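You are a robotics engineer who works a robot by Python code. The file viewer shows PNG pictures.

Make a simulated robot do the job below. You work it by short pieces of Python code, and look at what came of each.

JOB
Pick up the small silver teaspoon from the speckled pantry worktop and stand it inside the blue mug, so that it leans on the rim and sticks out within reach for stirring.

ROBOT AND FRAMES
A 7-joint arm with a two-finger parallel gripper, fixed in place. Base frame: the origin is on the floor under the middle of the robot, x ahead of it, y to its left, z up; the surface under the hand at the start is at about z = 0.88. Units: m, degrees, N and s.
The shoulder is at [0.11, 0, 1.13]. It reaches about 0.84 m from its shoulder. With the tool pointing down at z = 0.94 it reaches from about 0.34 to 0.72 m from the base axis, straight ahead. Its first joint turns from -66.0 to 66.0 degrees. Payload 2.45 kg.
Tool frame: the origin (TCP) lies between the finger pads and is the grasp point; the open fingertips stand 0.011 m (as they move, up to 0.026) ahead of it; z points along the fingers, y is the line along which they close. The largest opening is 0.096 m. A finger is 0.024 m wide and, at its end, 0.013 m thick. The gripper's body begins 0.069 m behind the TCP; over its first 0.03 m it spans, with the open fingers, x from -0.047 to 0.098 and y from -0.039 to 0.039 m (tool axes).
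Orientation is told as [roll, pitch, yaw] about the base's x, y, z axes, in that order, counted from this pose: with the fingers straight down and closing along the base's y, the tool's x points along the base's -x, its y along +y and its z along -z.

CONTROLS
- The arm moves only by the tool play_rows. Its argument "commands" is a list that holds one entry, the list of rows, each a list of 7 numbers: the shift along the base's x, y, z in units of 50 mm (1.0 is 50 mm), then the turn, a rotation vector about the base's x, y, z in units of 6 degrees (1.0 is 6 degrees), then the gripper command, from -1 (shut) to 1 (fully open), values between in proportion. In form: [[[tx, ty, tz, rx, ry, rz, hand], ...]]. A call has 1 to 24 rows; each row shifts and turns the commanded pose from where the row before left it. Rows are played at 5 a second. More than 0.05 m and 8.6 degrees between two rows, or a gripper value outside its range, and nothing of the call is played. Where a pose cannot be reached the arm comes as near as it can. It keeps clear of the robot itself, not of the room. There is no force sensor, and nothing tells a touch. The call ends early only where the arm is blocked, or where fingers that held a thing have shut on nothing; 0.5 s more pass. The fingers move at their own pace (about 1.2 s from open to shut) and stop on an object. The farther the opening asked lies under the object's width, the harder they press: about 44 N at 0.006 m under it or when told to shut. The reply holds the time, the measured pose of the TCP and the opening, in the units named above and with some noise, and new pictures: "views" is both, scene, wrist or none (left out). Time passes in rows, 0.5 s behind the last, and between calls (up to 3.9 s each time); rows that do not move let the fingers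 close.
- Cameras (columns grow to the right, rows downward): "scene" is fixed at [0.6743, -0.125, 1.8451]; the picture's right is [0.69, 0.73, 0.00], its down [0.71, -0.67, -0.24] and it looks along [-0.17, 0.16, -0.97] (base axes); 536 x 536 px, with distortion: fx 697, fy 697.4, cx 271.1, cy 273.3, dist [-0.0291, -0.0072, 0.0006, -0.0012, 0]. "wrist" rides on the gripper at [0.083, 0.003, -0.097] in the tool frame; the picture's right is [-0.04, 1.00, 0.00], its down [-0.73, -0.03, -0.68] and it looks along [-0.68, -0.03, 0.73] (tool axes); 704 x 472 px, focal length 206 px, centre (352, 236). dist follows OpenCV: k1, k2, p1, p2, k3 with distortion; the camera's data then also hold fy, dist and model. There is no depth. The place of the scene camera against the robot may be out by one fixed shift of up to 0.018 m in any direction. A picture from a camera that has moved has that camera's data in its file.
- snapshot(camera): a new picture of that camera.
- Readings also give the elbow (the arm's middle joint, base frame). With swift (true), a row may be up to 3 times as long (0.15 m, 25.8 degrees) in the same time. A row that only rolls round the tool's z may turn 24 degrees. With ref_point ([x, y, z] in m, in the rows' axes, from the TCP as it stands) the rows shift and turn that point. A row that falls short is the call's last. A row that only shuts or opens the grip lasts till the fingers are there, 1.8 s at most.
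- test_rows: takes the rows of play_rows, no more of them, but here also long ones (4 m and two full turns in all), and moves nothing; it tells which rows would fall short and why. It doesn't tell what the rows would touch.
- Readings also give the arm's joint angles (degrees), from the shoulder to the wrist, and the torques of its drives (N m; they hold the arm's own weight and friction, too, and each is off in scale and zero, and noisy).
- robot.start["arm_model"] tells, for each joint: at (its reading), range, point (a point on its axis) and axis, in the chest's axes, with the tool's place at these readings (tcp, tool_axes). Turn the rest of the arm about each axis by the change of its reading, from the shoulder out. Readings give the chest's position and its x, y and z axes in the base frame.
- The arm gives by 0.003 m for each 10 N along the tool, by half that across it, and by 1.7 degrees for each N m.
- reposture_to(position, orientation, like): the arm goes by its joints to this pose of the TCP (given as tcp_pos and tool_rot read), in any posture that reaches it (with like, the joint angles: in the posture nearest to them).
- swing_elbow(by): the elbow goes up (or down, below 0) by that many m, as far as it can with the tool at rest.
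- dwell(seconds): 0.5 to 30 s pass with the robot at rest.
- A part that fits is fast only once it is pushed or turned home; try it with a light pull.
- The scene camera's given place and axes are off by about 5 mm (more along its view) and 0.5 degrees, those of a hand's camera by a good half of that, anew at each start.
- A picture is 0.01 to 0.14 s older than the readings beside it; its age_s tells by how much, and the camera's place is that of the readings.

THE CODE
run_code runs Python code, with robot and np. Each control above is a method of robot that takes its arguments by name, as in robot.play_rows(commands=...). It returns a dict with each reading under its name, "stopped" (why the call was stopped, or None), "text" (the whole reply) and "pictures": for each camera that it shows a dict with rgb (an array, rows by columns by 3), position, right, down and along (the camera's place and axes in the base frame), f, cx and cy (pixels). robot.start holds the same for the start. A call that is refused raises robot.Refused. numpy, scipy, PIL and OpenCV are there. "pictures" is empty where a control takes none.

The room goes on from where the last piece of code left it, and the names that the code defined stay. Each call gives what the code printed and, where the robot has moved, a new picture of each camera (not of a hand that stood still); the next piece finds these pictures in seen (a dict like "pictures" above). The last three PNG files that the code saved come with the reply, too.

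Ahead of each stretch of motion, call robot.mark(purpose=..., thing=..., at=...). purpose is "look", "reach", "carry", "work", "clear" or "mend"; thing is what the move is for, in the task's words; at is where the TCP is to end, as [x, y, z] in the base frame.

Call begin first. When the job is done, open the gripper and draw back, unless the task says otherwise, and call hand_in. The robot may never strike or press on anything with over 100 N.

Request:
begin()

```text
The code runs in /workdir/runs/start0.
time: 0.0
tcp_pos: [0.4308, 0.0117, 1.1888]
tool_rot: [0.0, 0.0, 0.0]
gripper_width: 0.096
joint angles: [-2.7, -0.3, -0.6, 104.7, 0.0, 75.6, 2.1]
joint torques: [-0.2, -6.0, 0.4, -5.26, 0.01, 0.06, -0.03]
elbow: [0.1371, 0.0002, 1.4521]
chest position: [0.1099, -0.0005, 1.1307]
chest axes: [[1.0, 0.0, 0.0], [0.0, 1.0, 0.0], [0.0, 0.0, 1.0]]
at 0 s; pictures: scene, wrist
```

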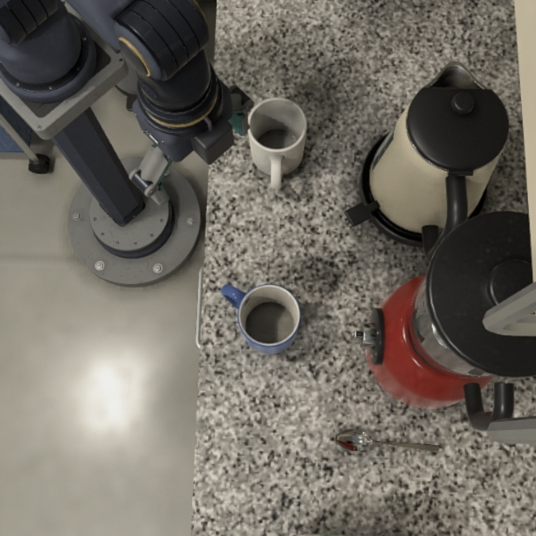

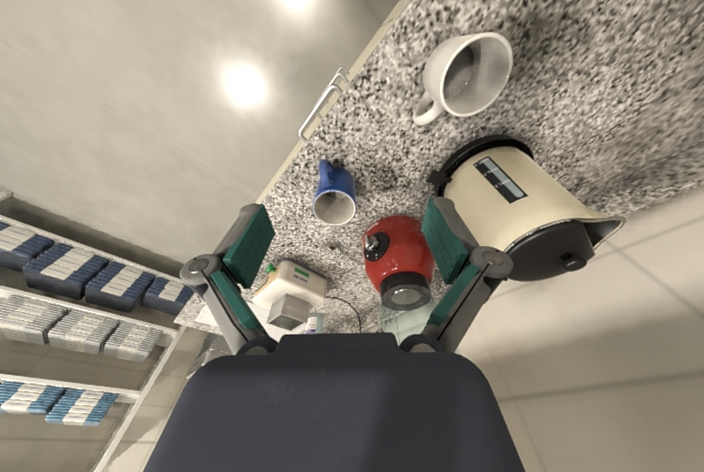

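```python
import cv2
from PIL import Image
s=robot.start
print(s.keys())
print(s['arm_model'])
for k,p in s['pictures'].items():
    print(k,{a:b for a,b in p.items() if a!='rgb'})
def crop(p,box,sc,name):
    im=Image.fromarray(p['rgb'] if isinstance(p,dict) else p).crop(box)
    im=im.resize((im.width*sc,im.height*sc),Image.BICUBIC); im.save(name)
sc=s['pictures']['scene']; wr=s['pictures']['wrist']
crop(sc,(0,0,536,536),2,'a.png')
crop(sc,(320,390,470,480),7,'b.png')
crop(wr,(230,130,450,350),5,'c.png')
```

```text
dict_keys(['stopped', 'text', 'time', 'tcp_pos', 'tool_rot', 'gripper_width', 'joint angles', 'joint torques', 'elbow', 'chest position', 'chest axes', 'pictures', 'arm_model'])
{'at': [-2.65, -0.26, -0.56, 104.68, -0.01, 75.57, 2.1], 'range': [[-64.0, 64.0], [-84.0, 118.0], [-147.0, 147.0], [2.0, 147.0], [-164.0, 164.0], [-115.0, 115.0], [-172.0, 172.0]], 'point': [[0.0, 0.0, -0.116], [0.0, 0.0, 0.0], [-0.0004, 0.0, 0.0967], [0.0263, 0.0009, 0.3225], [0.1254, 0.0046, 0.3257], [0.3213, 0.0117, 0.2753], [0.3213, 0.0117, 0.2103]], 'axis': [[0.0, 0.0, -1.0], [-0.0463, 0.9989, 0.0], [-0.0045, -0.0002, 1.0], [-0.0365, 0.9993, 0.0], [0.9678, 0.0354, -0.2491], [-0.0365, 0.9993, -0.0001], [0.0001, 0.0, -1.0]], 'slides': [False, False, False, False, False, False, False], 'tcp': [0.3213, 0.0117, 0.0587], 'tool_axes': [[-1.0, 0.0, -0.0001], [0.0, 1.0, 0.0], [0.0001, 0.0, -1.0]]}
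scene {'position': array([ 0.6743, -0.125 ,  1.8451]), 'right': array([0.6871, 0.7266, 0.    ]), 'down': array([ 0.7057, -0.6673, -0.2382]), 'along': array([-0.1731,  0.1637, -0.9712]), 'f': 697.0, 'cx': 271.1, 'cy': 273.3, 'fy': 697.4, 'dist': array([-0.0291, -0.0072,  0.0006, -0.0012,  0.    ]), 'model': 'radial', 'age_s': 0.033}
wrist {'position': array([0.3488, 0.0157, 1.2865]), 'right': array([4.000e-02, 9.992e-01, 7.000e-04]), 'down': array([ 0.7343, -0.0299,  0.6782]), 'along': array([ 0.6777, -0.0266, -0.7349]), 'f': 205.5, 'cx': 352.0, 'cy': 236.0, 'age_s': 0.025}
at 0 s; pictures: a.png, b.png, c.png
```

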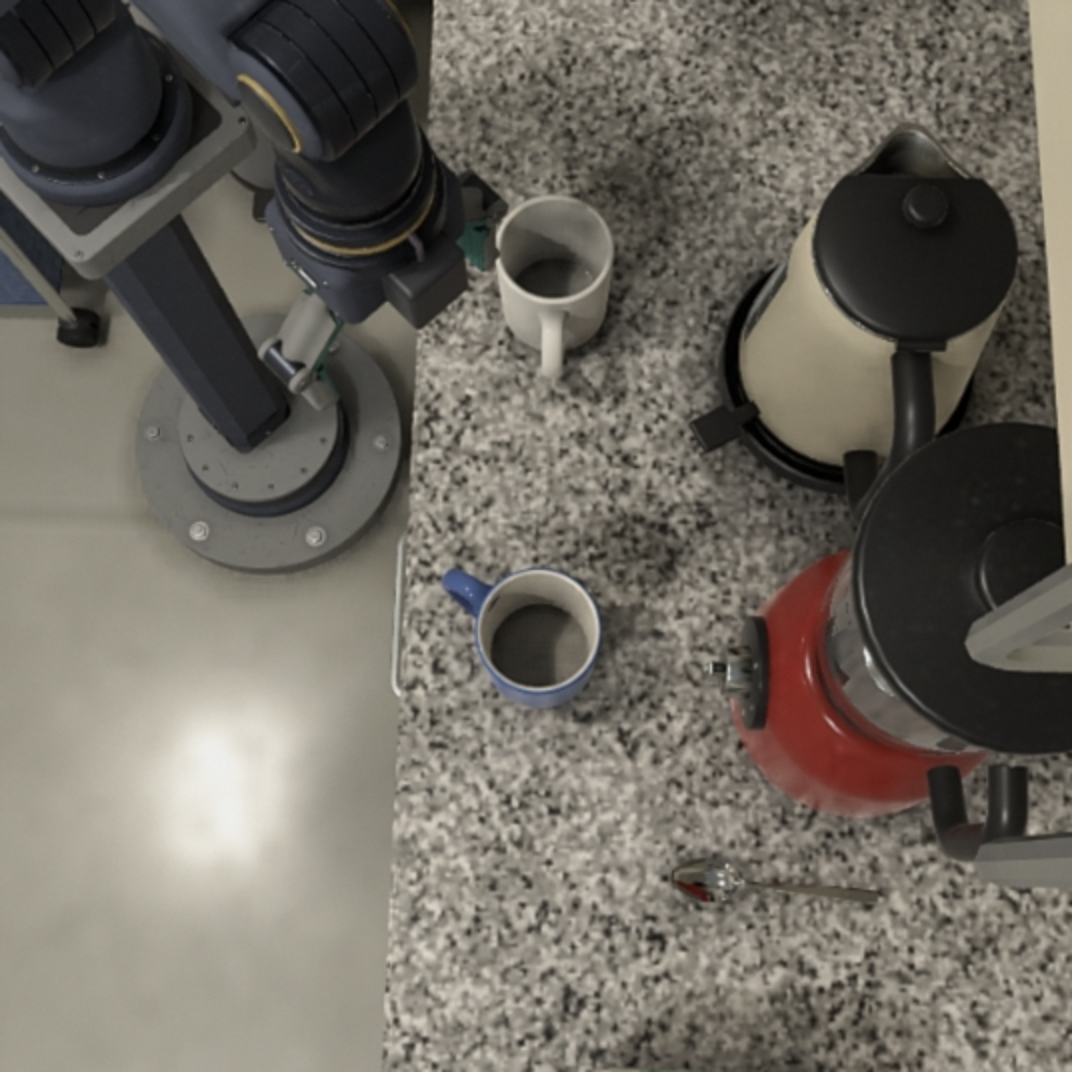

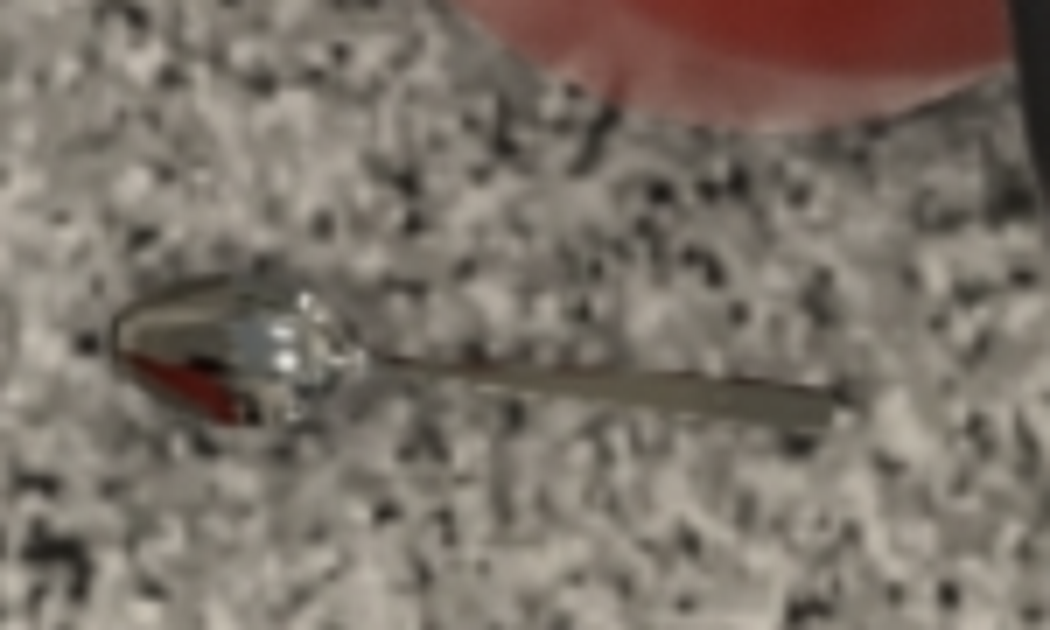

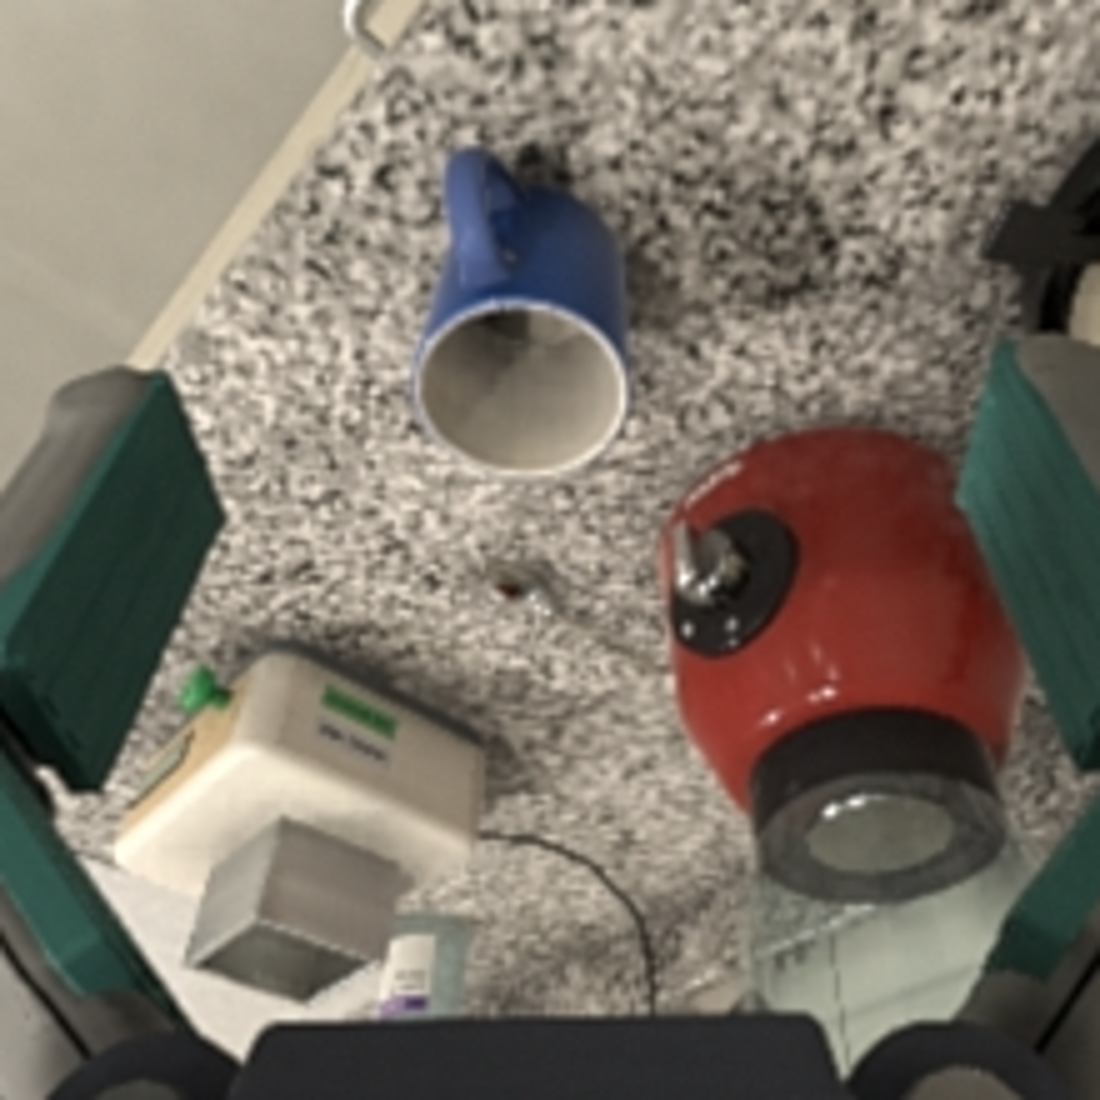

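```python
def ray(p,u,v):
    if 'dist' in p:
        K=np.array([[p['f'],0,p['cx']],[0,p['fy'],p['cy']],[0,0,1]])
        x,y=cv2.undistortPoints(np.array([[[u,v]]],float),K,np.array(p['dist']))[0,0]
    else:
        x=(u-p['cx'])/p['f']; y=(v-p['cy'])/p['f']
    d=x*np.array(p['right'])+y*np.array(p['down'])+np.array(p['along'])
    return np.array(p['position']),d/np.linalg.norm(d)
def onz(p,u,v,z):
    o,d=ray(p,u,v); return o+d*(z-o[2])/d[2]
def proj(p,P):
    P=np.atleast_2d(P)-p['position']
    c=np.stack([P@p['right'],P@p['down'],P@p['along']],1)
    if 'dist' in p:
        K=np.array([[p['f'],0,p['cx']],[0,p['fy'],p['cy']],[0,0,1]])
        return cv2.projectPoints(c,np.zeros(3),np.zeros(3),K,np.array(p['dist']))[0][:,0]
    return np.stack([c[:,0]/c[:,2]*p['f']+p['cx'],c[:,1]/c[:,2]*p['f']+p['cy']],1)
def tri(*obs):
    A=np.zeros((3,3));b=np.zeros(3);R=[]
    for p,u,v in obs:
        o,d=ray(p,u,v);M=np.eye(3)-np.outer(d,d);A+=M;b+=M@o;R.append((o,M))
    P=np.linalg.solve(A,b)
    return P,[float(np.linalg.norm(M@(P-o))) for o,M in R]
np.set_printoptions(precision=4,suppress=True)
for n,(u,v) in dict(tip=(336,438),neck=(372,441.5),end=(439,448.5),edge1=(217,0),edge2=(192,535),bl=(430,408)).items():
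    print(n,onz(sc,u,v,0.88))
print('mug rim',tri((sc,269,314),(wr,334,207)))
print('white rim',tri((sc,277,124),(wr,477,75)))
print('bowl',tri((sc,353,440),(wr,334,246)))
print('knob',tri((sc,357,334),(wr,366.5,238)))
print('kettle knob',tri((sc,463,102),(wr,575,265)))
Image.fromarray(wr['rgb'][::-1,::-1]).resize((1408,944),Image.BICUBIC).save('a.png')
crop(sc,(210,270,320,370),9,'b.png')
crop(sc,(340,180,536,536),3,'c.png')
```

```text
tip [ 0.7288 -0.0558  0.88  ]
neck [ 0.7655 -0.0238  0.88  ]
end [0.8344 0.0353 0.88  ]
edge1 [0.1192 0.2821 0.88  ]
edge2 [ 0.6875 -0.2799  0.88  ]
bl [0.7889 0.0654 0.88  ]
mug rim (array([ 0.5565, -0.0211,  0.9857]), [0.0031651153355589617, 0.0031651153355589834])
white rim (array([0.3781, 0.1637, 0.9851]), [0.003800702350440874, 0.0038007023504408387])
bowl (array([ 0.7444, -0.0455,  0.8965]), [0.0031808172702821095, 0.0031808172702820865])
knob (array([0.6498, 0.0409, 0.9699]), [0.006315921668095408, 0.006315921668095348])
kettle knob (array([0.5542, 0.2857, 1.1281]), [0.005645922740113511, 0.005645922740113424])
at 0 s; pictures: a.png, b.png, c.png
```

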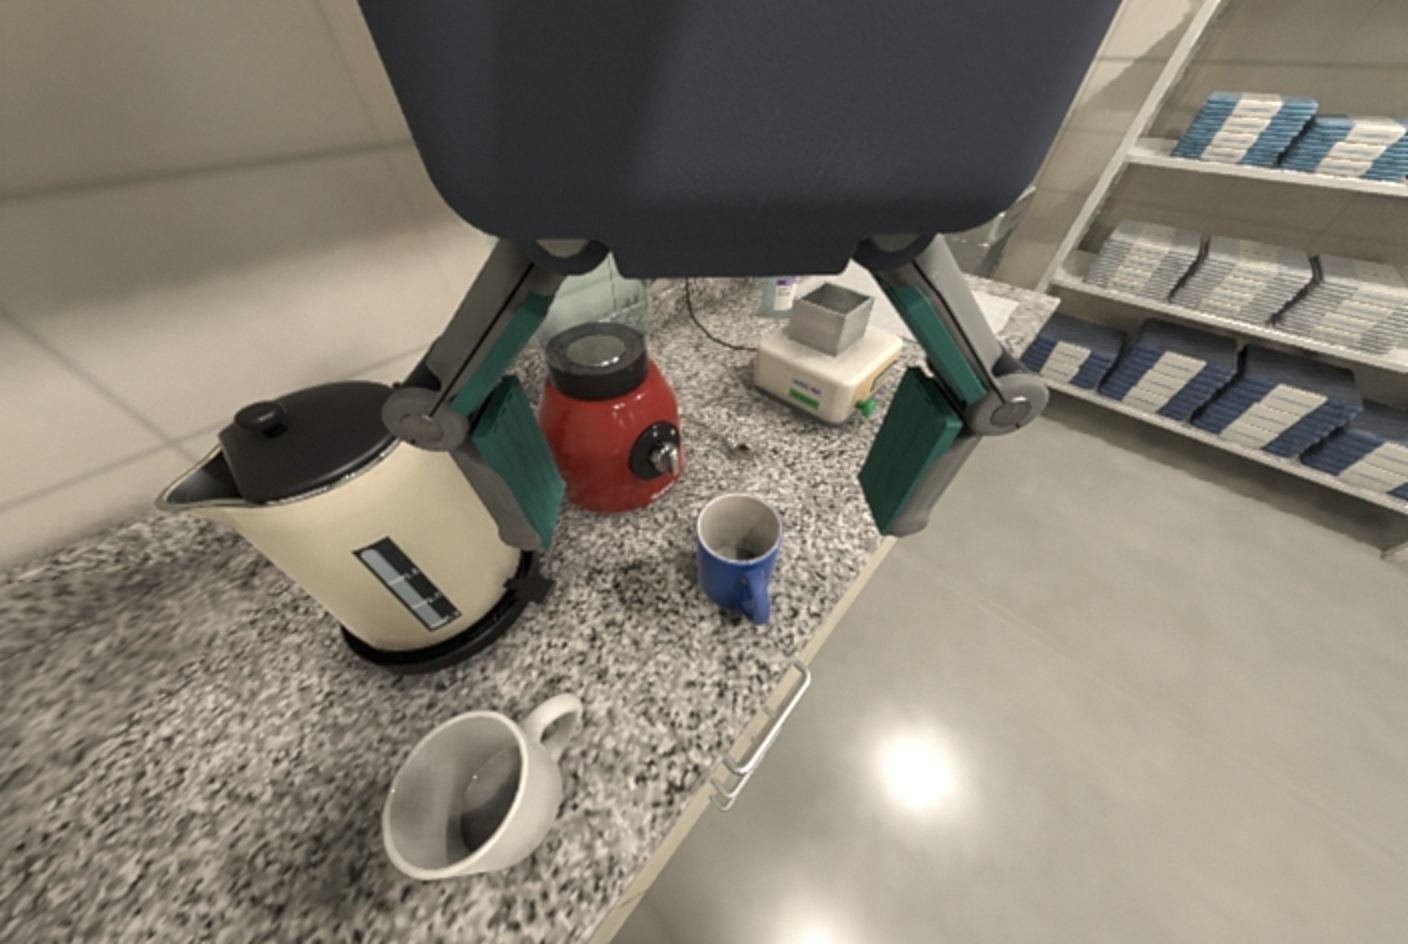

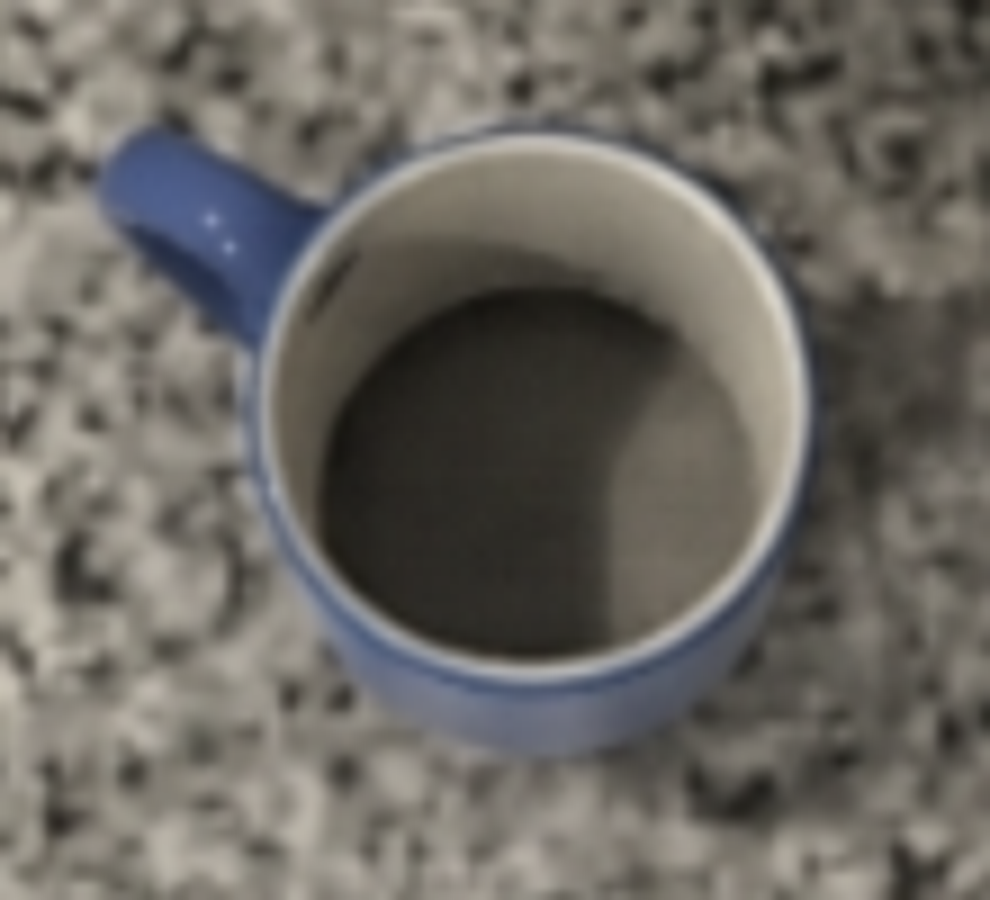

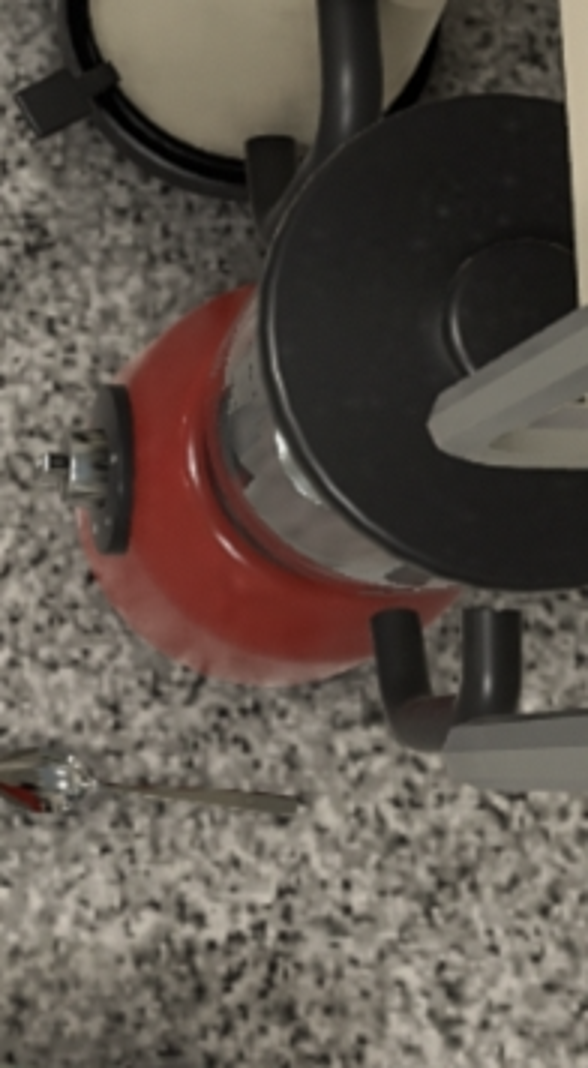

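```python
from scipy.spatial.transform import Rotation as Rot
from scipy.optimize import least_squares
am=s['arm_model']; chest=np.array([0.11,0,1.13])
q0=np.array(am['at']); PT=np.array(am['point']); AX=np.array(am['axis']); AX/=np.linalg.norm(AX,axis=1)[:,None]; RG=np.array(am['range'])
R0=np.diag([-1.,1,-1])
def fk(q,full=False):
    R=np.eye(3);t=np.zeros(3);pts=[]
    for i in range(7):
        pts.append(R@PT[i]+t+chest)
        Ri=Rot.from_rotvec(AX[i]*np.radians(q[i]-q0[i])).as_matrix()
        t=t+R@(PT[i]-Ri@PT[i]);R=R@Ri
    P=R@np.array(am['tcp'])+t+chest; RR=R@np.array(am['tool_axes']).T
    return (P,RR,np.array(pts)) if full else (P,RR)
def ik(P,R,qi,w=1e-5):
    def f(q):
        p,r=fk(q); return np.r_[(p-P),0.2*Rot.from_matrix(r@R.T).as_rotvec(),w*(q-qi)]
    r=least_squares(f,np.clip(qi,RG[:,0]+.1,RG[:,1]-.1),bounds=(RG[:,0],RG[:,1]))
    return r.x,np.linalg.norm(r.fun[:6])
def Rgrasp(az,th,side=0,camup=True):
    h=np.array([np.cos(np.radians(az)),np.sin(np.radians(az)),0]);Z=np.array([0,0,1.])
    t=np.radians(th); z=-Z*np.cos(t)+h*np.sin(t); x=h*np.cos(t)+Z*np.sin(t)
    if not camup: x=-x
    R=np.stack([x,np.cross(z,x),z],1)
    return Rot.from_rotvec(h*np.radians(side)).as_matrix()@R
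def rpy(R): return Rot.from_matrix(R@R0.T).as_euler('xyz',degrees=True)
def Rof(r): return Rot.from_euler('xyz',r,degrees=True).as_matrix()@R0
end=np.array([0.8344,0.0353,0.882]); h=np.array([0.757,0.653,0])
for back in (0.025,0.04):
  for side in (0,8,14):
    for th in (15,20,25,30,35):
        R=Rgrasp(41,th,side); G=end-h*back
        P=G-R@np.array([-0.010,0,0.024])
        q,e=ik(P,R,np.array([5,70,0,30,0,60,140.]))
        print(back,side,th,P,np.round(q),round(e,4),round(np.linalg.norm(P-R[:,2]*0.2166-chest),3))
print('mug')
for az in (0,20,41,60,80,100,120):
    R=Rgrasp(az,85,0); hh=np.array([np.cos(np.radians(az)),np.sin(np.radians(az)),0])
    P=np.array([0.5565,-0.021,0.985])+hh*0.03-R@np.array([-0.010,0,0.024])
    for qi in ([20,30,0,110,60,60,100.],[20,30,0,110,-60,60,140.],[20,30,0,110,-60,-60,140.],[20,30,0,110,60,-60,140.]):
        q,e=ik(P,R,np.array(qi)); print(az,np.round(q),round(e,4),fk(q,1)[2][3])
```

```text
0.025 0 15 [0.8181 0.0212 0.9078] [  2.  87.  11.  10.  -0.  66. 137.] 0.0301 0.666
0.025 0 20 [0.8164 0.0198 0.908 ] [  4.  87.  13.  10.   2.  64. 134.] 0.0201 0.651
0.025 0 25 [0.8147 0.0183 0.908 ] [  5.  88.  13.  10.   6.  63. 131.] 0.0105 0.637
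0.025 0 30 [0.813  0.0168 0.9078] [  6.  88.  13.  10.  11.  61. 127.] 0.0014 0.625
0.025 0 35 [0.8113 0.0153 0.9074] [ 11.  80.  18.  31.  12.  48. 121.] 0.0 0.613
0.025 8 15 [0.8204 0.0185 0.9075] [  4.  87.  15.  10.   1.  68. 135.] 0.0453 0.689
0.025 8 20 [0.8187 0.017  0.9077] [  6.  88.  17.  10.   3.  67. 134.] 0.0354 0.674
0.025 8 25 [0.817  0.0155 0.9077] [  7.  88.  18.  10.   6.  65. 131.] 0.0258 0.66
0.025 8 30 [0.8153 0.0141 0.9075] [  8.  89.  19.  10.   9.  64. 128.] 0.0166 0.646
0.025 8 35 [0.8136 0.0127 0.9071] [ 10.  90.  20.  10.  13.  62. 125.] 0.008 0.634
0.025 14 15 [0.8222 0.0165 0.907 ] [  6.  87.  18.  10.   2.  70. 135.] 0.0569 0.706
0.025 14 20 [0.8205 0.015  0.9072] [  7.  88.  18.  10.   6.  69. 133.] 0.0469 0.691
0.025 14 25 [0.8188 0.0135 0.9072] [  8.  89.  20.  10.   8.  67. 131.] 0.0373 0.677
0.025 14 30 [0.817  0.0121 0.907 ] [ 10.  89.  22.  10.  11.  66. 129.] 0.028 0.663
0.025 14 35 [0.8153 0.0107 0.9066] [ 11.  90.  23.  10.  13.  64. 126.] 0.0192 0.65
0.04 0 15 [0.8067 0.0114 0.9078] [  3.  87.  11.  10.  -1.  68. 136.] 0.0224 0.655
0.04 0 20 [0.805 0.01  0.908] [  4.  87.  12.  10.   3.  66. 133.] 0.0125 0.641
0.04 0 25 [0.8033 0.0085 0.908 ] [  6.  88.  11.  10.   8.  65. 130.] 0.003 0.627
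0.04 0 30 [0.8016 0.007  0.9078] [ 10.  80.  15.  29.  10.  52. 125.] 0.0 0.614
0.04 0 35 [0.7999 0.0055 0.9074] [ 14.  77.  20.  39.  12.  44. 119.] 0.0 0.603
0.04 8 15 [0.8091 0.0087 0.9075] [  5.  87.  15.  10.   1.  70. 135.] 0.0379 0.678
0.04 8 20 [0.8074 0.0072 0.9077] [  7.  87.  17.  10.   3.  69. 133.] 0.0281 0.663
0.04 8 25 [0.8057 0.0057 0.9077] [  8.  88.  17.  10.   7.  67. 130.] 0.0186 0.649
0.04 8 30 [0.804  0.0043 0.9075] [  9.  89.  18.  10.  11.  66. 127.] 0.0096 0.636
0.04 8 35 [0.8022 0.0029 0.9071] [ 10.  90.  18.  10.  16.  65. 124.] 0.0011 0.624
0.04 14 15 [0.8108 0.0067 0.907 ] [  7.  87.  18.  10.   2.  72. 134.] 0.0497 0.695
0.04 14 20 [0.8091 0.0052 0.9072] [  8.  88.  17.  10.   7.  71. 132.] 0.0399 0.681
0.04 14 25 [0.8074 0.0037 0.9072] [  9.  89.  20.  10.   8.  69. 130.] 0.0303 0.667
0.04 14 30 [0.8057 0.0023 0.907 ] [ 11.  89.  21.  10.  11.  68. 128.] 0.0212 0.653
0.04 14 35 [0.8039 0.0009 0.9066] [ 12.  90.  22.  10.  14.  66. 125.] 0.0125 0.64
mug
0 [ 42.  61.  37. 140. 164.  89. -35.] 0.0 [ 0.3384 -0.1844  1.2661]
0 [ 37.  58.  32. 140. -15. -91. 150.] 0.0 [ 0.3466 -0.1627  1.2792]
0 [ 28.  54.  23. 140. -12. -93. 160.] 0.0 [ 0.3595 -0.1194  1.298 ]
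0 [ 16.  51.  11. 140.  -8. -95. 170.] 0.0 [ 0.3699 -0.0683  1.3103]
20 [ 11.  51. -10. 135. 143.  94.   3.] 0.0 [ 0.3714 -0.0556  1.3124]
20 [ 63.  65.  44. 135. -45. -60. 146.] 0.0 [ 0.2662 -0.2585  1.246 ]
20 [ 34.  52.  14. 135. -43. -81. 168.] 0.0 [ 0.3366 -0.1458  1.3091]
20 [ 28.  51.   8. 135. -42. -85. 172.] 0.0 [ 0.3475 -0.1214  1.3132]
41 [ 29.  52.   0. 122. 110.  83.   6.] 0.0 [ 0.3462 -0.13    1.3088]
41 [ 64.  63.  41. 124. -79. -50. 172.] 0.0084 [ 0.2568 -0.2597  1.2553]
41 [ 64.  63.  41. 124. -79. -50. 172.] 0.0084 [ 0.2568 -0.2597  1.2553]
41 [ 64.  63.  41. 124. -79. -50. 172.] 0.0084 [ 0.2568 -0.2597  1.2553]
60 [ 40.  56.  12. 107.  82.  77.  18.] 0.0 [ 0.3296 -0.1779  1.2876]
60 [ 64.  67.  43. 107.  61.  53.  27.] 0.0 [ 0.2607 -0.2658  1.2365]
60 [ 59.  63.  35. 121. -90. -56. 172.] 0.0568 [ 0.277  -0.2472  1.2553]
60 [ 59.  63.  35. 121. -90. -56. 172.] 0.0568 [ 0.2771 -0.2471  1.2553]
80 [41. 63. 17. 89. 60. 85. 33.] 0.0 [ 0.3421 -0.189   1.253 ]
80 [64. 80. 56. 89. 25. 64. 56.] 0.0 [ 0.2709 -0.2774  1.1728]
80 [   9.   65.  -29.  104.  -90. -114.  172.] 0.0886 [ 0.4072 -0.0604  1.2427]
80 [   9.   65.  -29.  104.  -90. -114.  172.] 0.0886 [ 0.4072 -0.0604  1.2427]
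100 [ 34.  71.  17.  68.  47. 101.  42.] 0.0 [ 0.373  -0.1704  1.2106]
100 [56. 91. 68. 68.  3. 87. 70.] 0.0 [ 0.3121 -0.2523  1.1157]
100 [   7.   66.  -31.   92. -105. -115.  172.] 0.0998 [ 0.4103 -0.0504  1.2396]
100 [   7.   66.  -31.   92. -105. -115.  172.] 0.0998 [ 0.4103 -0.0504  1.2396]
120 [ 38.  91.  61.  43.   6. 115.  65.] 0.0002 [ 0.3777 -0.1807  1.1099]
120 [ 39.  92.  64.  43.   3. 115.  66.] 0.0 [ 0.3764 -0.1821  1.1055]
120 [   5.   66.  -31.   80. -120. -115.  172.] 0.1084 [ 0.4125 -0.0384  1.2382]
120 [  33.   82.   43.   46.  164. -115.  172.] 0.2334 [ 0.3918 -0.1573  1.1541]
at 0 s; pictures: none, as the robot has not moved
```

```python
def rect(p,z,x0,x1,y0,y1,res):
    xs=np.arange(x1,x0,-res); ys=np.arange(y1,y0,-res)
    X,Y=np.meshgrid(xs,ys,indexing='ij')
    uv=proj(p,np.stack([X.ravel(),Y.ravel(),np.full(X.size,z)],1)).astype(np.float32)
    return cv2.remap(p['rgb'],uv[:,0].reshape(X.shape),uv[:,1].reshape(X.shape),cv2.INTER_CUBIC)
a=rect(sc,0.88,0.25,1.1,-0.35,0.35,0.001); b=rect(wr,0.88,0.25,1.1,-0.35,0.35,0.001)
Image.fromarray(np.hstack([a,b])).save('a.png')
def gray(i): return cv2.cvtColor(i,cv2.COLOR_RGB2GRAY).astype(np.float32)
def match(pa,pb,x,y,z=0.88,hw=0.025,sr=0.02,res=0.001):
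    A=gray(rect(pa,z,x-hw-1e-6,x+hw,y-hw-1e-6,y+hw,res));B=gray(rect(pb,z,x-hw-sr-1e-6,x+hw+sr,y-hw-sr-1e-6,y+hw+sr,res))
    m=cv2.matchTemplate(B,A,cv2.TM_CCOEFF_NORMED); i,j=np.unravel_index(m.argmax(),m.shape)
    if i in(0,m.shape[0]-1) or j in (0,m.shape[1]-1): return 0,None
    di=0.5*(m[i-1,j]-m[i+1,j])/(m[i-1,j]-2*m[i,j]+m[i+1,j]);dj=0.5*(m[i,j-1]-m[i,j+1])/(m[i,j-1]-2*m[i,j]+m[i,j+1])
    return m[i,j],np.array([x+sr-(i+di)*res,y+sr-(j+dj)*res,z])
for x,y in [(0.42,0.05),(0.47,0.03),(0.47,0.1),(0.53,0.07),(0.6,0.06),(0.6,-0.12),(0.68,-0.12),(0.7,-0.19),(0.3,0.25),(0.4,0.3),(0.25,0.22)]:
    c,P=match(sc,wr,x,y)
    if P is not None:
        print(x,y,round(float(c),2),P-[x,y,0.88],tri((sc,*proj(sc,[x,y,0.88])[0]),(wr,*proj(wr,P)[0])))
```

```text
0.42 0.05 0.99 [ 0.0092 -0.009   0.    ] (array([0.4254, 0.0426, 0.9034]), [0.0032183682880446572, 0.003218368288044705])
0.47 0.03 0.99 [ 0.0089 -0.0092  0.    ] (array([0.4734, 0.0237, 0.9002]), [0.003224780779593703, 0.003224780779593733])
0.47 0.1 0.97 [ 0.0092 -0.0094  0.    ] (array([0.4738, 0.0913, 0.899 ]), [0.004187563885658177, 0.0041875638856581935])
0.53 0.07 0.97 [ 0.0089 -0.0095  0.    ] (array([0.532 , 0.0626, 0.8967]), [0.004008063285097344, 0.004008063285097342])
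0.6 0.06 0.97 [ 0.0084 -0.0099  0.    ] (array([0.6005, 0.0531, 0.894 ]), [0.004223146320139143, 0.004223146320139099])
0.6 -0.12 0.95 [ 0.0078 -0.0093  0.    ] (array([ 0.6   , -0.1222,  0.894 ]), [0.002400036407860591, 0.002400036407860567])
0.68 -0.12 0.91 [ 0.0074 -0.0095  0.    ] (array([ 0.6788, -0.1227,  0.8918]), [0.0028650597124149865, 0.0028650597124150056])
0.7 -0.19 0.12 [-0.0192  0.0134  0.    ] (array([ 0.7014, -0.1903,  0.8541]), [0.0015880048407921185, 0.0015880048407921443])
0.3 0.25 0.15 [ 0.0112 -0.0094  0.    ] (array([0.3098, 0.2381, 0.8959]), [0.006063965088192762, 0.006063965088192818])
0.4 0.3 0.98 [ 0.0105 -0.01    0.    ] (array([0.4066, 0.2889, 0.8915]), [0.006149715313829186, 0.006149715313829154])
at 0 s; pictures: a.png
```

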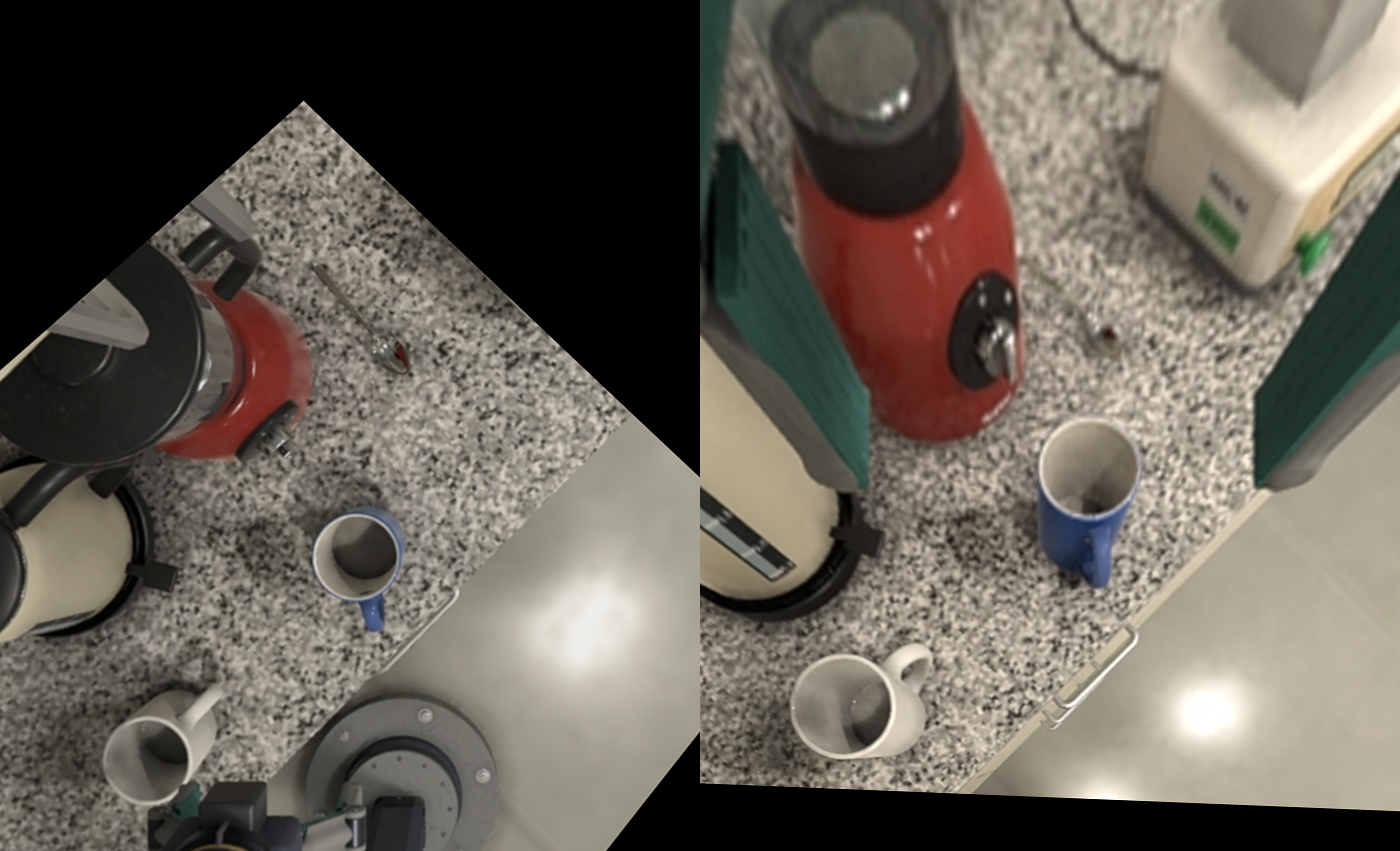

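```python
sc2=dict(sc); sc2['position']=sc['position']+np.array([0.008,-0.0095,0])
# blender axis: vertical line through lid centre (scene) and collar centre (wrist)
def vaxis(a,b):
    (o1,d1),(o2,d2)=a,b
    t=np.linalg.solve(np.stack([d1[:2],-d2[:2]],1),(o2-o1)[:2]); return o1+t[0]*d1,o2+t[1]*d2
print(vaxis(ray(sc2,511,294),ray(wr,406,295)))
for z in (1.05,1.1,1.15,1.2,1.25):
    print(z,[onz(sc2,*uv,z)[:2] for uv in [(472,385),(478,428),(504,383),(503,425),(511,294),(427,290)]])
print('red',onz(sc2,428,408,0.92),onz(sc2,366,350,0.92))
print('mug',tri((sc2,269.3,314.6),(wr,334,207)))
print('scale',onz(wr,283,258,0.88),onz(wr,327,277,0.88),onz(wr,263,275,0.88))
crop(wr,(170,190,300,360),6,'a.png');crop(wr,(400,185,530,355),6,'b.png')
crop(sc,(100,40,270,220),6,'c.png')
```

```text
(array([0.736 , 0.1136, 1.2308]), array([0.736 , 0.1136, 1.0539]))
1.05 [array([0.7919, 0.0756]), array([0.8291, 0.0455]), array([0.8156, 0.1038]), array([0.8464, 0.0683]), array([0.7518, 0.1867]), array([0.6805, 0.1183])]
1.1 [array([0.785 , 0.0624]), array([0.8199, 0.0342]), array([0.8073, 0.0888]), array([0.836 , 0.0556]), array([0.7474, 0.1665]), array([0.6807, 0.1024])]
1.15 [array([0.7781, 0.0492]), array([0.8107, 0.0228]), array([0.7989, 0.0738]), array([0.8257, 0.0428]), array([0.7431, 0.1463]), array([0.6808, 0.0865])]
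1.2 [array([0.7713, 0.036 ]), array([0.8014, 0.0115]), array([0.7905, 0.0588]), array([0.8154, 0.0301]), array([0.7387, 0.1261]), array([0.6809, 0.0706])]
1.25 [array([0.7644, 0.0228]), array([0.7922, 0.0002]), array([0.7821, 0.0439]), array([0.8051, 0.0173]), array([0.7343, 0.1059]), array([0.681 , 0.0547])]
red [0.7903 0.0461 0.92  ] [0.6807 0.0411 0.92  ]
mug (array([ 0.5645, -0.026 ,  0.9724]), [0.00016632561195541008, 0.00016632561195538767])
scale [ 0.8046 -0.2084  0.88  ] [ 0.9042 -0.0888  0.88  ] [ 0.8848 -0.296   0.88  ]
at 0 s; pictures: a.png, b.png, c.png
```

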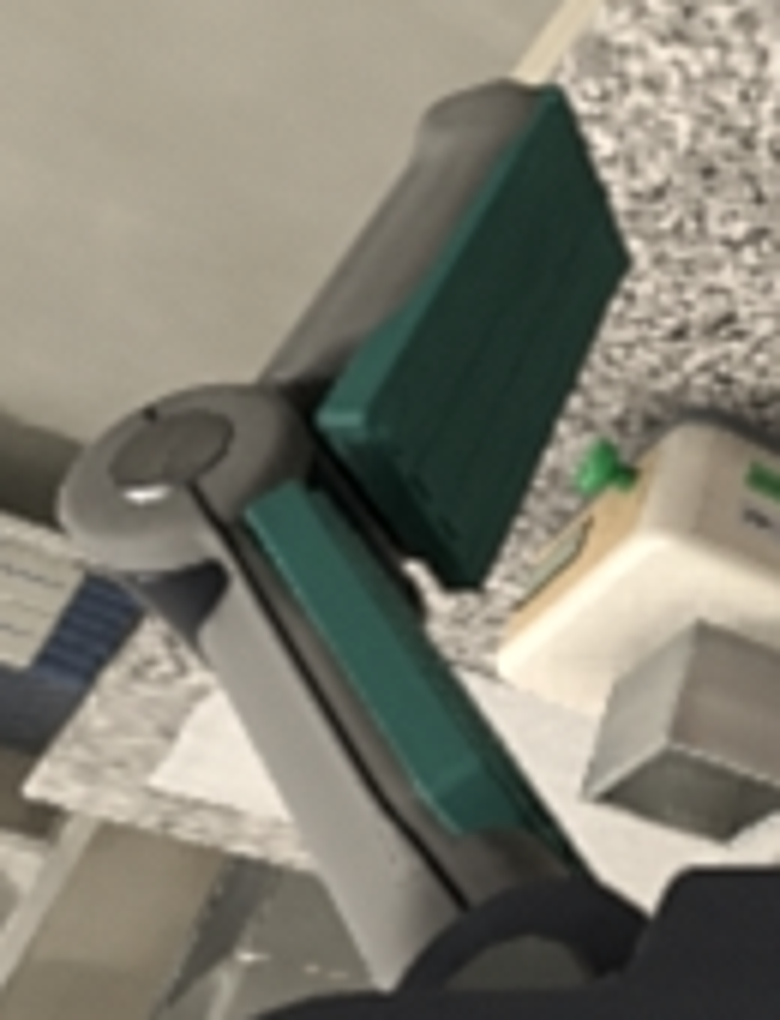

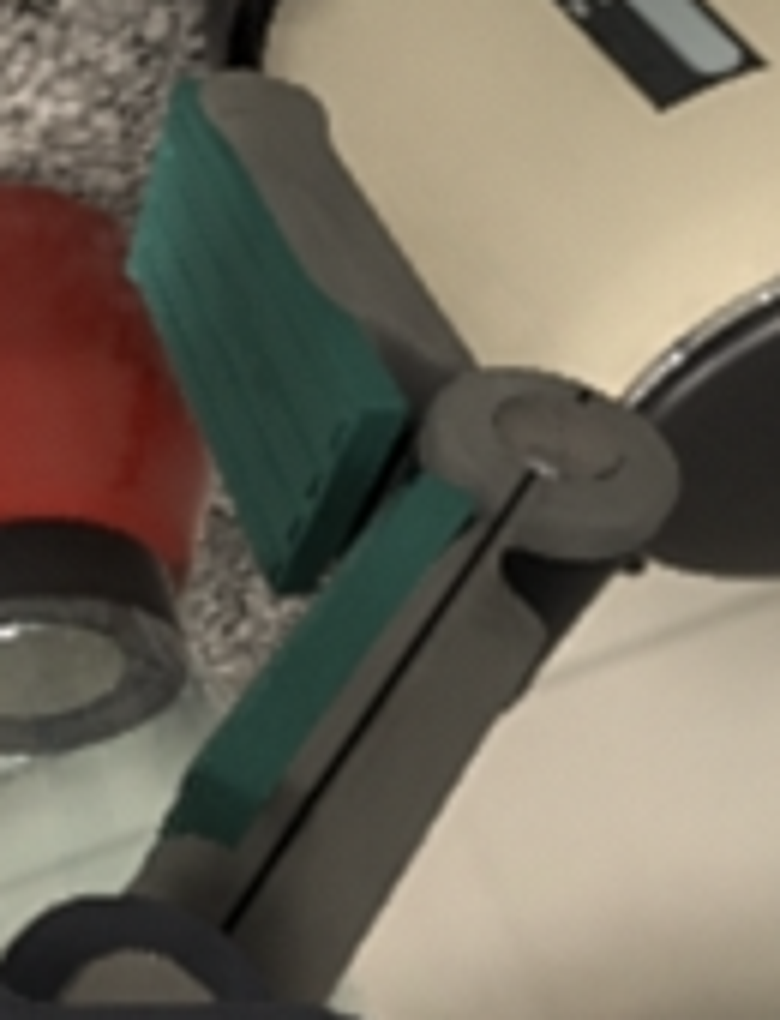

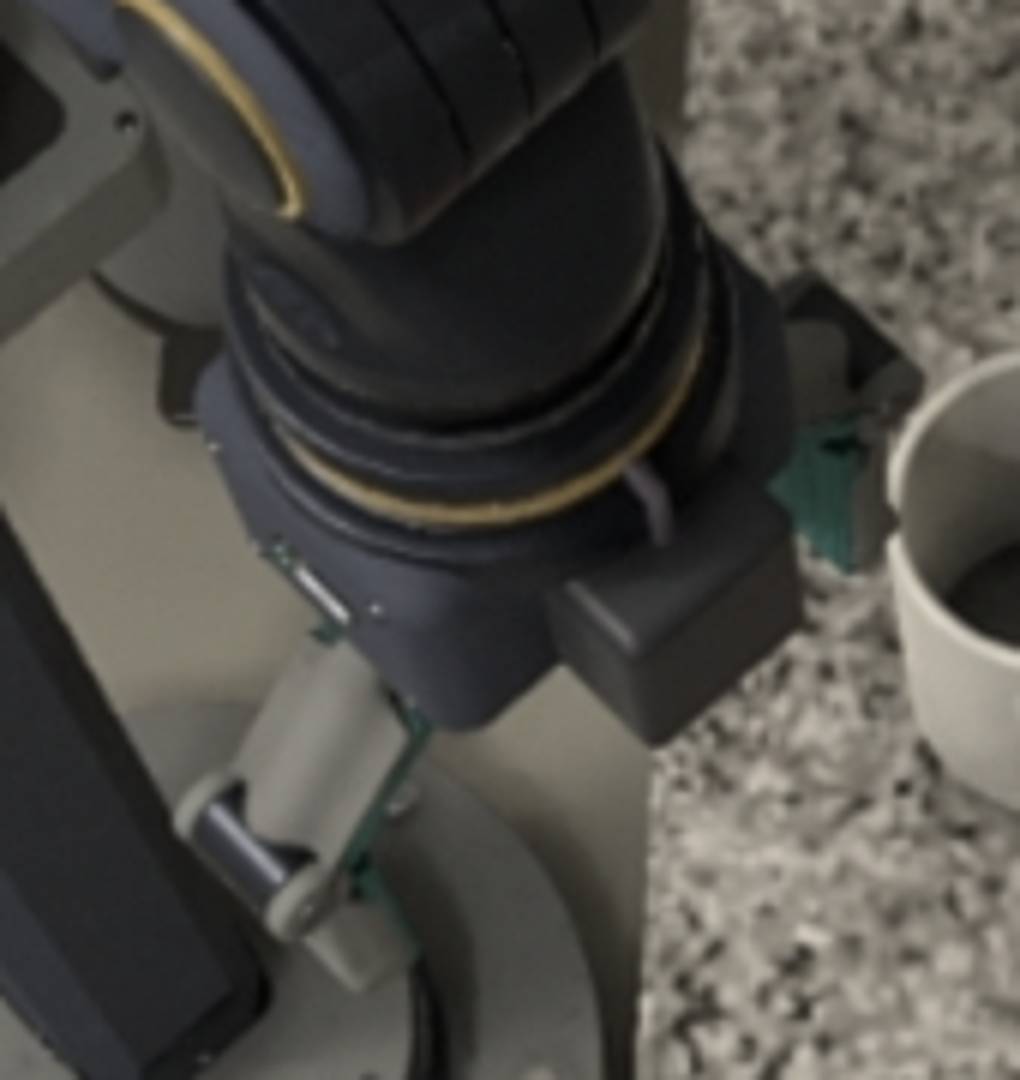

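```python
def tooltf(r): return np.array(r['tcp_pos']),Rof(r['tool_rot'])
def intool(p,r):
    P,R=tooltf(r); q=dict(p); q['position']=R.T@(p['position']-P)
    for k in('right','down','along'): q[k]=R.T@p[k]
    return q
wt=intool(wr,s); print({k:v for k,v in wt.items() if k!='rgb'})
def onplane(p,u,v,ax,val):
    o,d=ray(p,u,v); return o+d*(val-o[ax])/d[ax]
cp=lambda box,k,x,y:(box[0]+(x+.5)/k-.5,box[1]+(y+.5)/k-.5)
for x,y in [(558,85),(632,262),(482,588),(362,425)]: print('L',onplane(wt,*cp((170,190),6,x,y),1,-0.048))
for x,y in [(180,78),(126,268),(275,593),(362,410)]: print('R',onplane(wt,*cp((400,185),6,x,y),1,0.048))
print('knuckle',onplane(wt,*cp((170,190),6,170,450),0,0.014),onplane(wt,*cp((400,185),6,555,435),0,0.014),onplane(wt,*cp((400,185),6,680,470),0,0.012))
print('tip',onz(sc2,336,438,0.888),'end',onz(sc2,439,448.5,0.883),'neck',onz(sc2,372,441.5,0.888))

from scipy.interpolate import CubicSpline
BL=np.array([0.736,0.1136]); MUG=np.array([0.5645,-0.026])
def toolpts(w):
    g=[]
    for x in np.linspace(-0.047,0.10,7):
        for y in(-0.04,0,0.04):
            for z in(-0.069,-0.10,-0.13): g.append([x,y,z])
    for sx in(-1,1):
        for sy in(-1,1):
            g+= [[sx*.012,sy*(w/2+.013),0.024],[sx*.015,sy*(w/2+.026),-0.02]]
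    for a in np.arange(0,6.28,0.5):
        for z in(-0.16,-0.2,-0.24): g.append([.05*np.cos(a),.05*np.sin(a),z])
    return np.array(g)
def clear(P,R,w):
    X=toolpts(w)@R.T+P
    r=np.interp(X[:,2],[0.88,0.94,1.02,1.05,1.24],[0.087,0.087,0.06,0.055,0.075])
    db=np.linalg.norm(X[:,:2]-BL,axis=1)-r
    dh=np.hypot(np.linalg.norm(X[:,:2]-[0.817,0.038],axis=1),np.maximum(0,np.abs(X[:,2]-1.15)-0.06))-0.01
    dm=np.hypot(np.maximum(0,np.linalg.norm(X[:,:2]-MUG,axis=1)-0.041),np.maximum(0,X[:,2]-0.974))
    return np.round([db.min(),dh.min(),dm.min(),X[:,2].min()-0.88],3)
def mkrows(P0,Rr,poses):
    rows=[]
    for P,R,w in poses:
        rows.append([*((P-P0)/0.05),*(np.degrees(Rot.from_matrix(R@Rr.T).as_rotvec())/6),float(np.clip(w/0.048-1,-1,1))]); P0,Rr=P,R
    return [[[float(v) for v in r] for r in rows]]
def prof(n,a=0.25):
    t=(np.arange(n)+.5)/n; v=np.minimum(1,np.minimum(t,1-t)/a); return np.cumsum(v)/v.sum()
Rg=Rgrasp(41,30,-8)
end=onz(sc2,439,448.5,0.883)
Pg=end-h*0.028-Rg@np.array([-0.010,0,0.024]); print(Pg,np.linalg.norm(Pg-Rg[:,2]*0.2166-chest),ik(Pg,Rg,np.array([5,70,0,30,0,60,140.])),clear(Pg,Rg,0.03))
Ppre=Pg-Rg[:,2]*0.09+np.array([0.653,-0.757,0])*0.01
Ps,Rs=tooltf(s)
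rv=Rot.from_matrix(Rg@Rs.T).as_rotvec(); print(np.degrees(rv),Ppre)
B=[Ps,np.array([0.52,-0.09,1.17]),Ppre+np.array([-0.06,-0.10,0.09]),Ppre]
bez=lambda B,t:(1-t)**3*B[0]+3*t*(1-t)**2*B[1]+3*t*t*(1-t)*B[2]+t**3*B[3]
poses=[(bez(B,t),Rot.from_rotvec(rv*t).as_matrix()@Rs,0.096+(0.03-0.096)*min(1,t*1.4)) for t in prof(24,0.2)]
q=q0.copy()
for P,R,w in poses:
    q,e=ik(P,R,q); print(P,clear(P,R,w),np.round(q),round(e,4))
rows=mkrows(Ps,Rs,poses)
print(robot.test_rows(commands=rows)['text'])
print(robot.test_rows(commands=mkrows(Ps,Rs,poses[1::2]+[(Pg,Rg,0.03)]))['text'])
```

```text
{'position': array([ 0.082 ,  0.004 , -0.0977]), 'right': array([-0.04  ,  0.9992, -0.0007]), 'down': array([-0.7343, -0.0299, -0.6782]), 'along': array([-0.6777, -0.0266,  0.7349]), 'f': 205.5, 'cx': 352.0, 'cy': 236.0, 'age_s': 0.025}
L [ 0.0199 -0.048  -0.0019]
L [-0.0027 -0.048  -0.0012]
L [-0.0006 -0.048  -0.0423]
L [ 0.0202 -0.048  -0.0431]
R [0.0134 0.048  0.0087]
R [-0.0133  0.048   0.0105]
R [-0.0085  0.048  -0.0372]
R [ 0.0146  0.048  -0.0375]
knuckle [ 0.014  -0.0667 -0.0396] [ 0.014   0.0608 -0.0398] [ 0.012   0.0694 -0.0416]
tip [ 0.7363 -0.0659  0.888 ] end [0.8419 0.0253 0.883 ] neck [ 0.7728 -0.0341  0.888 ]
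[0.8159 0.0075 0.9085] 0.6096242049216177 (array([  7.7054,  77.6056,  12.9295,  33.6421,   6.7578,  43.4089,
       125.2086]), np.float64(2.185498513015539e-06)) [ 0.002  0.01   0.098 -0.002]
[  39.3114    4.0442 -132.7333] [ 0.7813 -0.0214  0.9857]
[0.4323 0.0101 1.1885] [0.189 0.331 0.207 0.284] [ -2.  -0.  -1. 105.   0.  76.   2.] 0.0
[0.4368 0.0052 1.1875] [0.185 0.325 0.205 0.283] [ -2.   1.  -1. 104.   1.  75.   3.] 0.0
[ 0.4446 -0.0027  1.1855] [0.179 0.314 0.202 0.28 ] [ -1.   2.  -2. 103.   2.  75.   4.] 0.0
[ 0.4564 -0.0131  1.1823] [0.172 0.301 0.196 0.275] [  1.   4.  -4. 101.   4.  75.   6.] 0.0
[ 0.4726 -0.0256  1.1772] [0.165 0.284 0.188 0.268] [ 2.  8. -5. 98.  6. 75.  9.] 0.0
[ 0.4912 -0.0377  1.1708] [0.157 0.268 0.178 0.26 ] [ 4. 11. -7. 95.  9. 75. 12.] 0.0
[ 0.5108 -0.0485  1.1634] [0.147 0.254 0.167 0.251] [ 6. 15. -8. 91. 12. 74. 15.] 0.0
[ 0.5312 -0.0578  1.1551] [0.14  0.235 0.155 0.242] [ 7. 19. -9. 88. 15. 74. 20.] 0.0
[ 0.5523 -0.0658  1.1459] [0.136 0.219 0.144 0.232] [  8.  23. -10.  84.  18.  74.  24.] 0.0
[ 0.5737 -0.0722  1.1359] [0.128 0.204 0.132 0.222] [  9.  27. -10.  81.  21.  73.  29.] 0.0
[ 0.5954 -0.0772  1.1253] [0.124 0.192 0.121 0.211] [  9.  31. -11.  77.  23.  73.  34.] 0.0
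[ 0.617  -0.0805  1.114 ] [0.102 0.178 0.111 0.199] [ 10.  34. -11.  73.  26.  72.  40.] 0.0
[ 0.6384 -0.0822  1.1021] [0.082 0.162 0.102 0.188] [ 10.  38. -12.  70.  29.  70.  46.] 0.0
[ 0.6593 -0.0822  1.0897] [0.068 0.147 0.096 0.176] [ 10.  42. -12.  67.  31.  69.  52.] 0.0
[ 0.6796 -0.0804  1.0768] [0.059 0.121 0.095 0.163] [  9.  45. -13.  64.  34.  67.  59.] 0.0
[ 0.699  -0.0769  1.0636] [0.057 0.096 0.101 0.151] [  9.  48. -13.  61.  36.  65.  65.] 0.0
[ 0.7173 -0.0715  1.0501] [0.052 0.074 0.107 0.137] [  8.  51. -14.  59.  38.  63.  72.] 0.0
[ 0.7343 -0.0642  1.0363] [0.039 0.057 0.109 0.124] [  7.  54. -15.  57.  40.  60.  79.] 0.0
[ 0.7497 -0.055   1.0224] [0.025 0.045 0.111 0.11 ] [  5.  56. -15.  55.  42.  57.  86.] 0.0
[ 0.7627 -0.0445  1.0092] [0.018 0.034 0.108 0.098] [  3.  58. -16.  54.  43.  53.  93.] 0.0
[ 0.7715 -0.0351  0.9989] [0.016 0.02  0.103 0.088] [  2.  60. -17.  54.  45.  51.  98.] 0.0
[ 0.7772 -0.0277  0.9916] [0.014 0.011 0.1   0.081] [  0.  61. -18.  54.  45.  49. 102.] 0.0
[ 0.7803 -0.023   0.9872] [0.013 0.007 0.1   0.077] [ -0.  61. -18.  54.  46.  48. 105.] 0.0
[ 0.7813 -0.0214  0.9857] [0.012 0.005 0.1   0.075] [ -1.  61. -18.  54.  46.  47. 106.] 0.0
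every row is in reach
every row is in reach
at 0 s; pictures: scene, wrist
```

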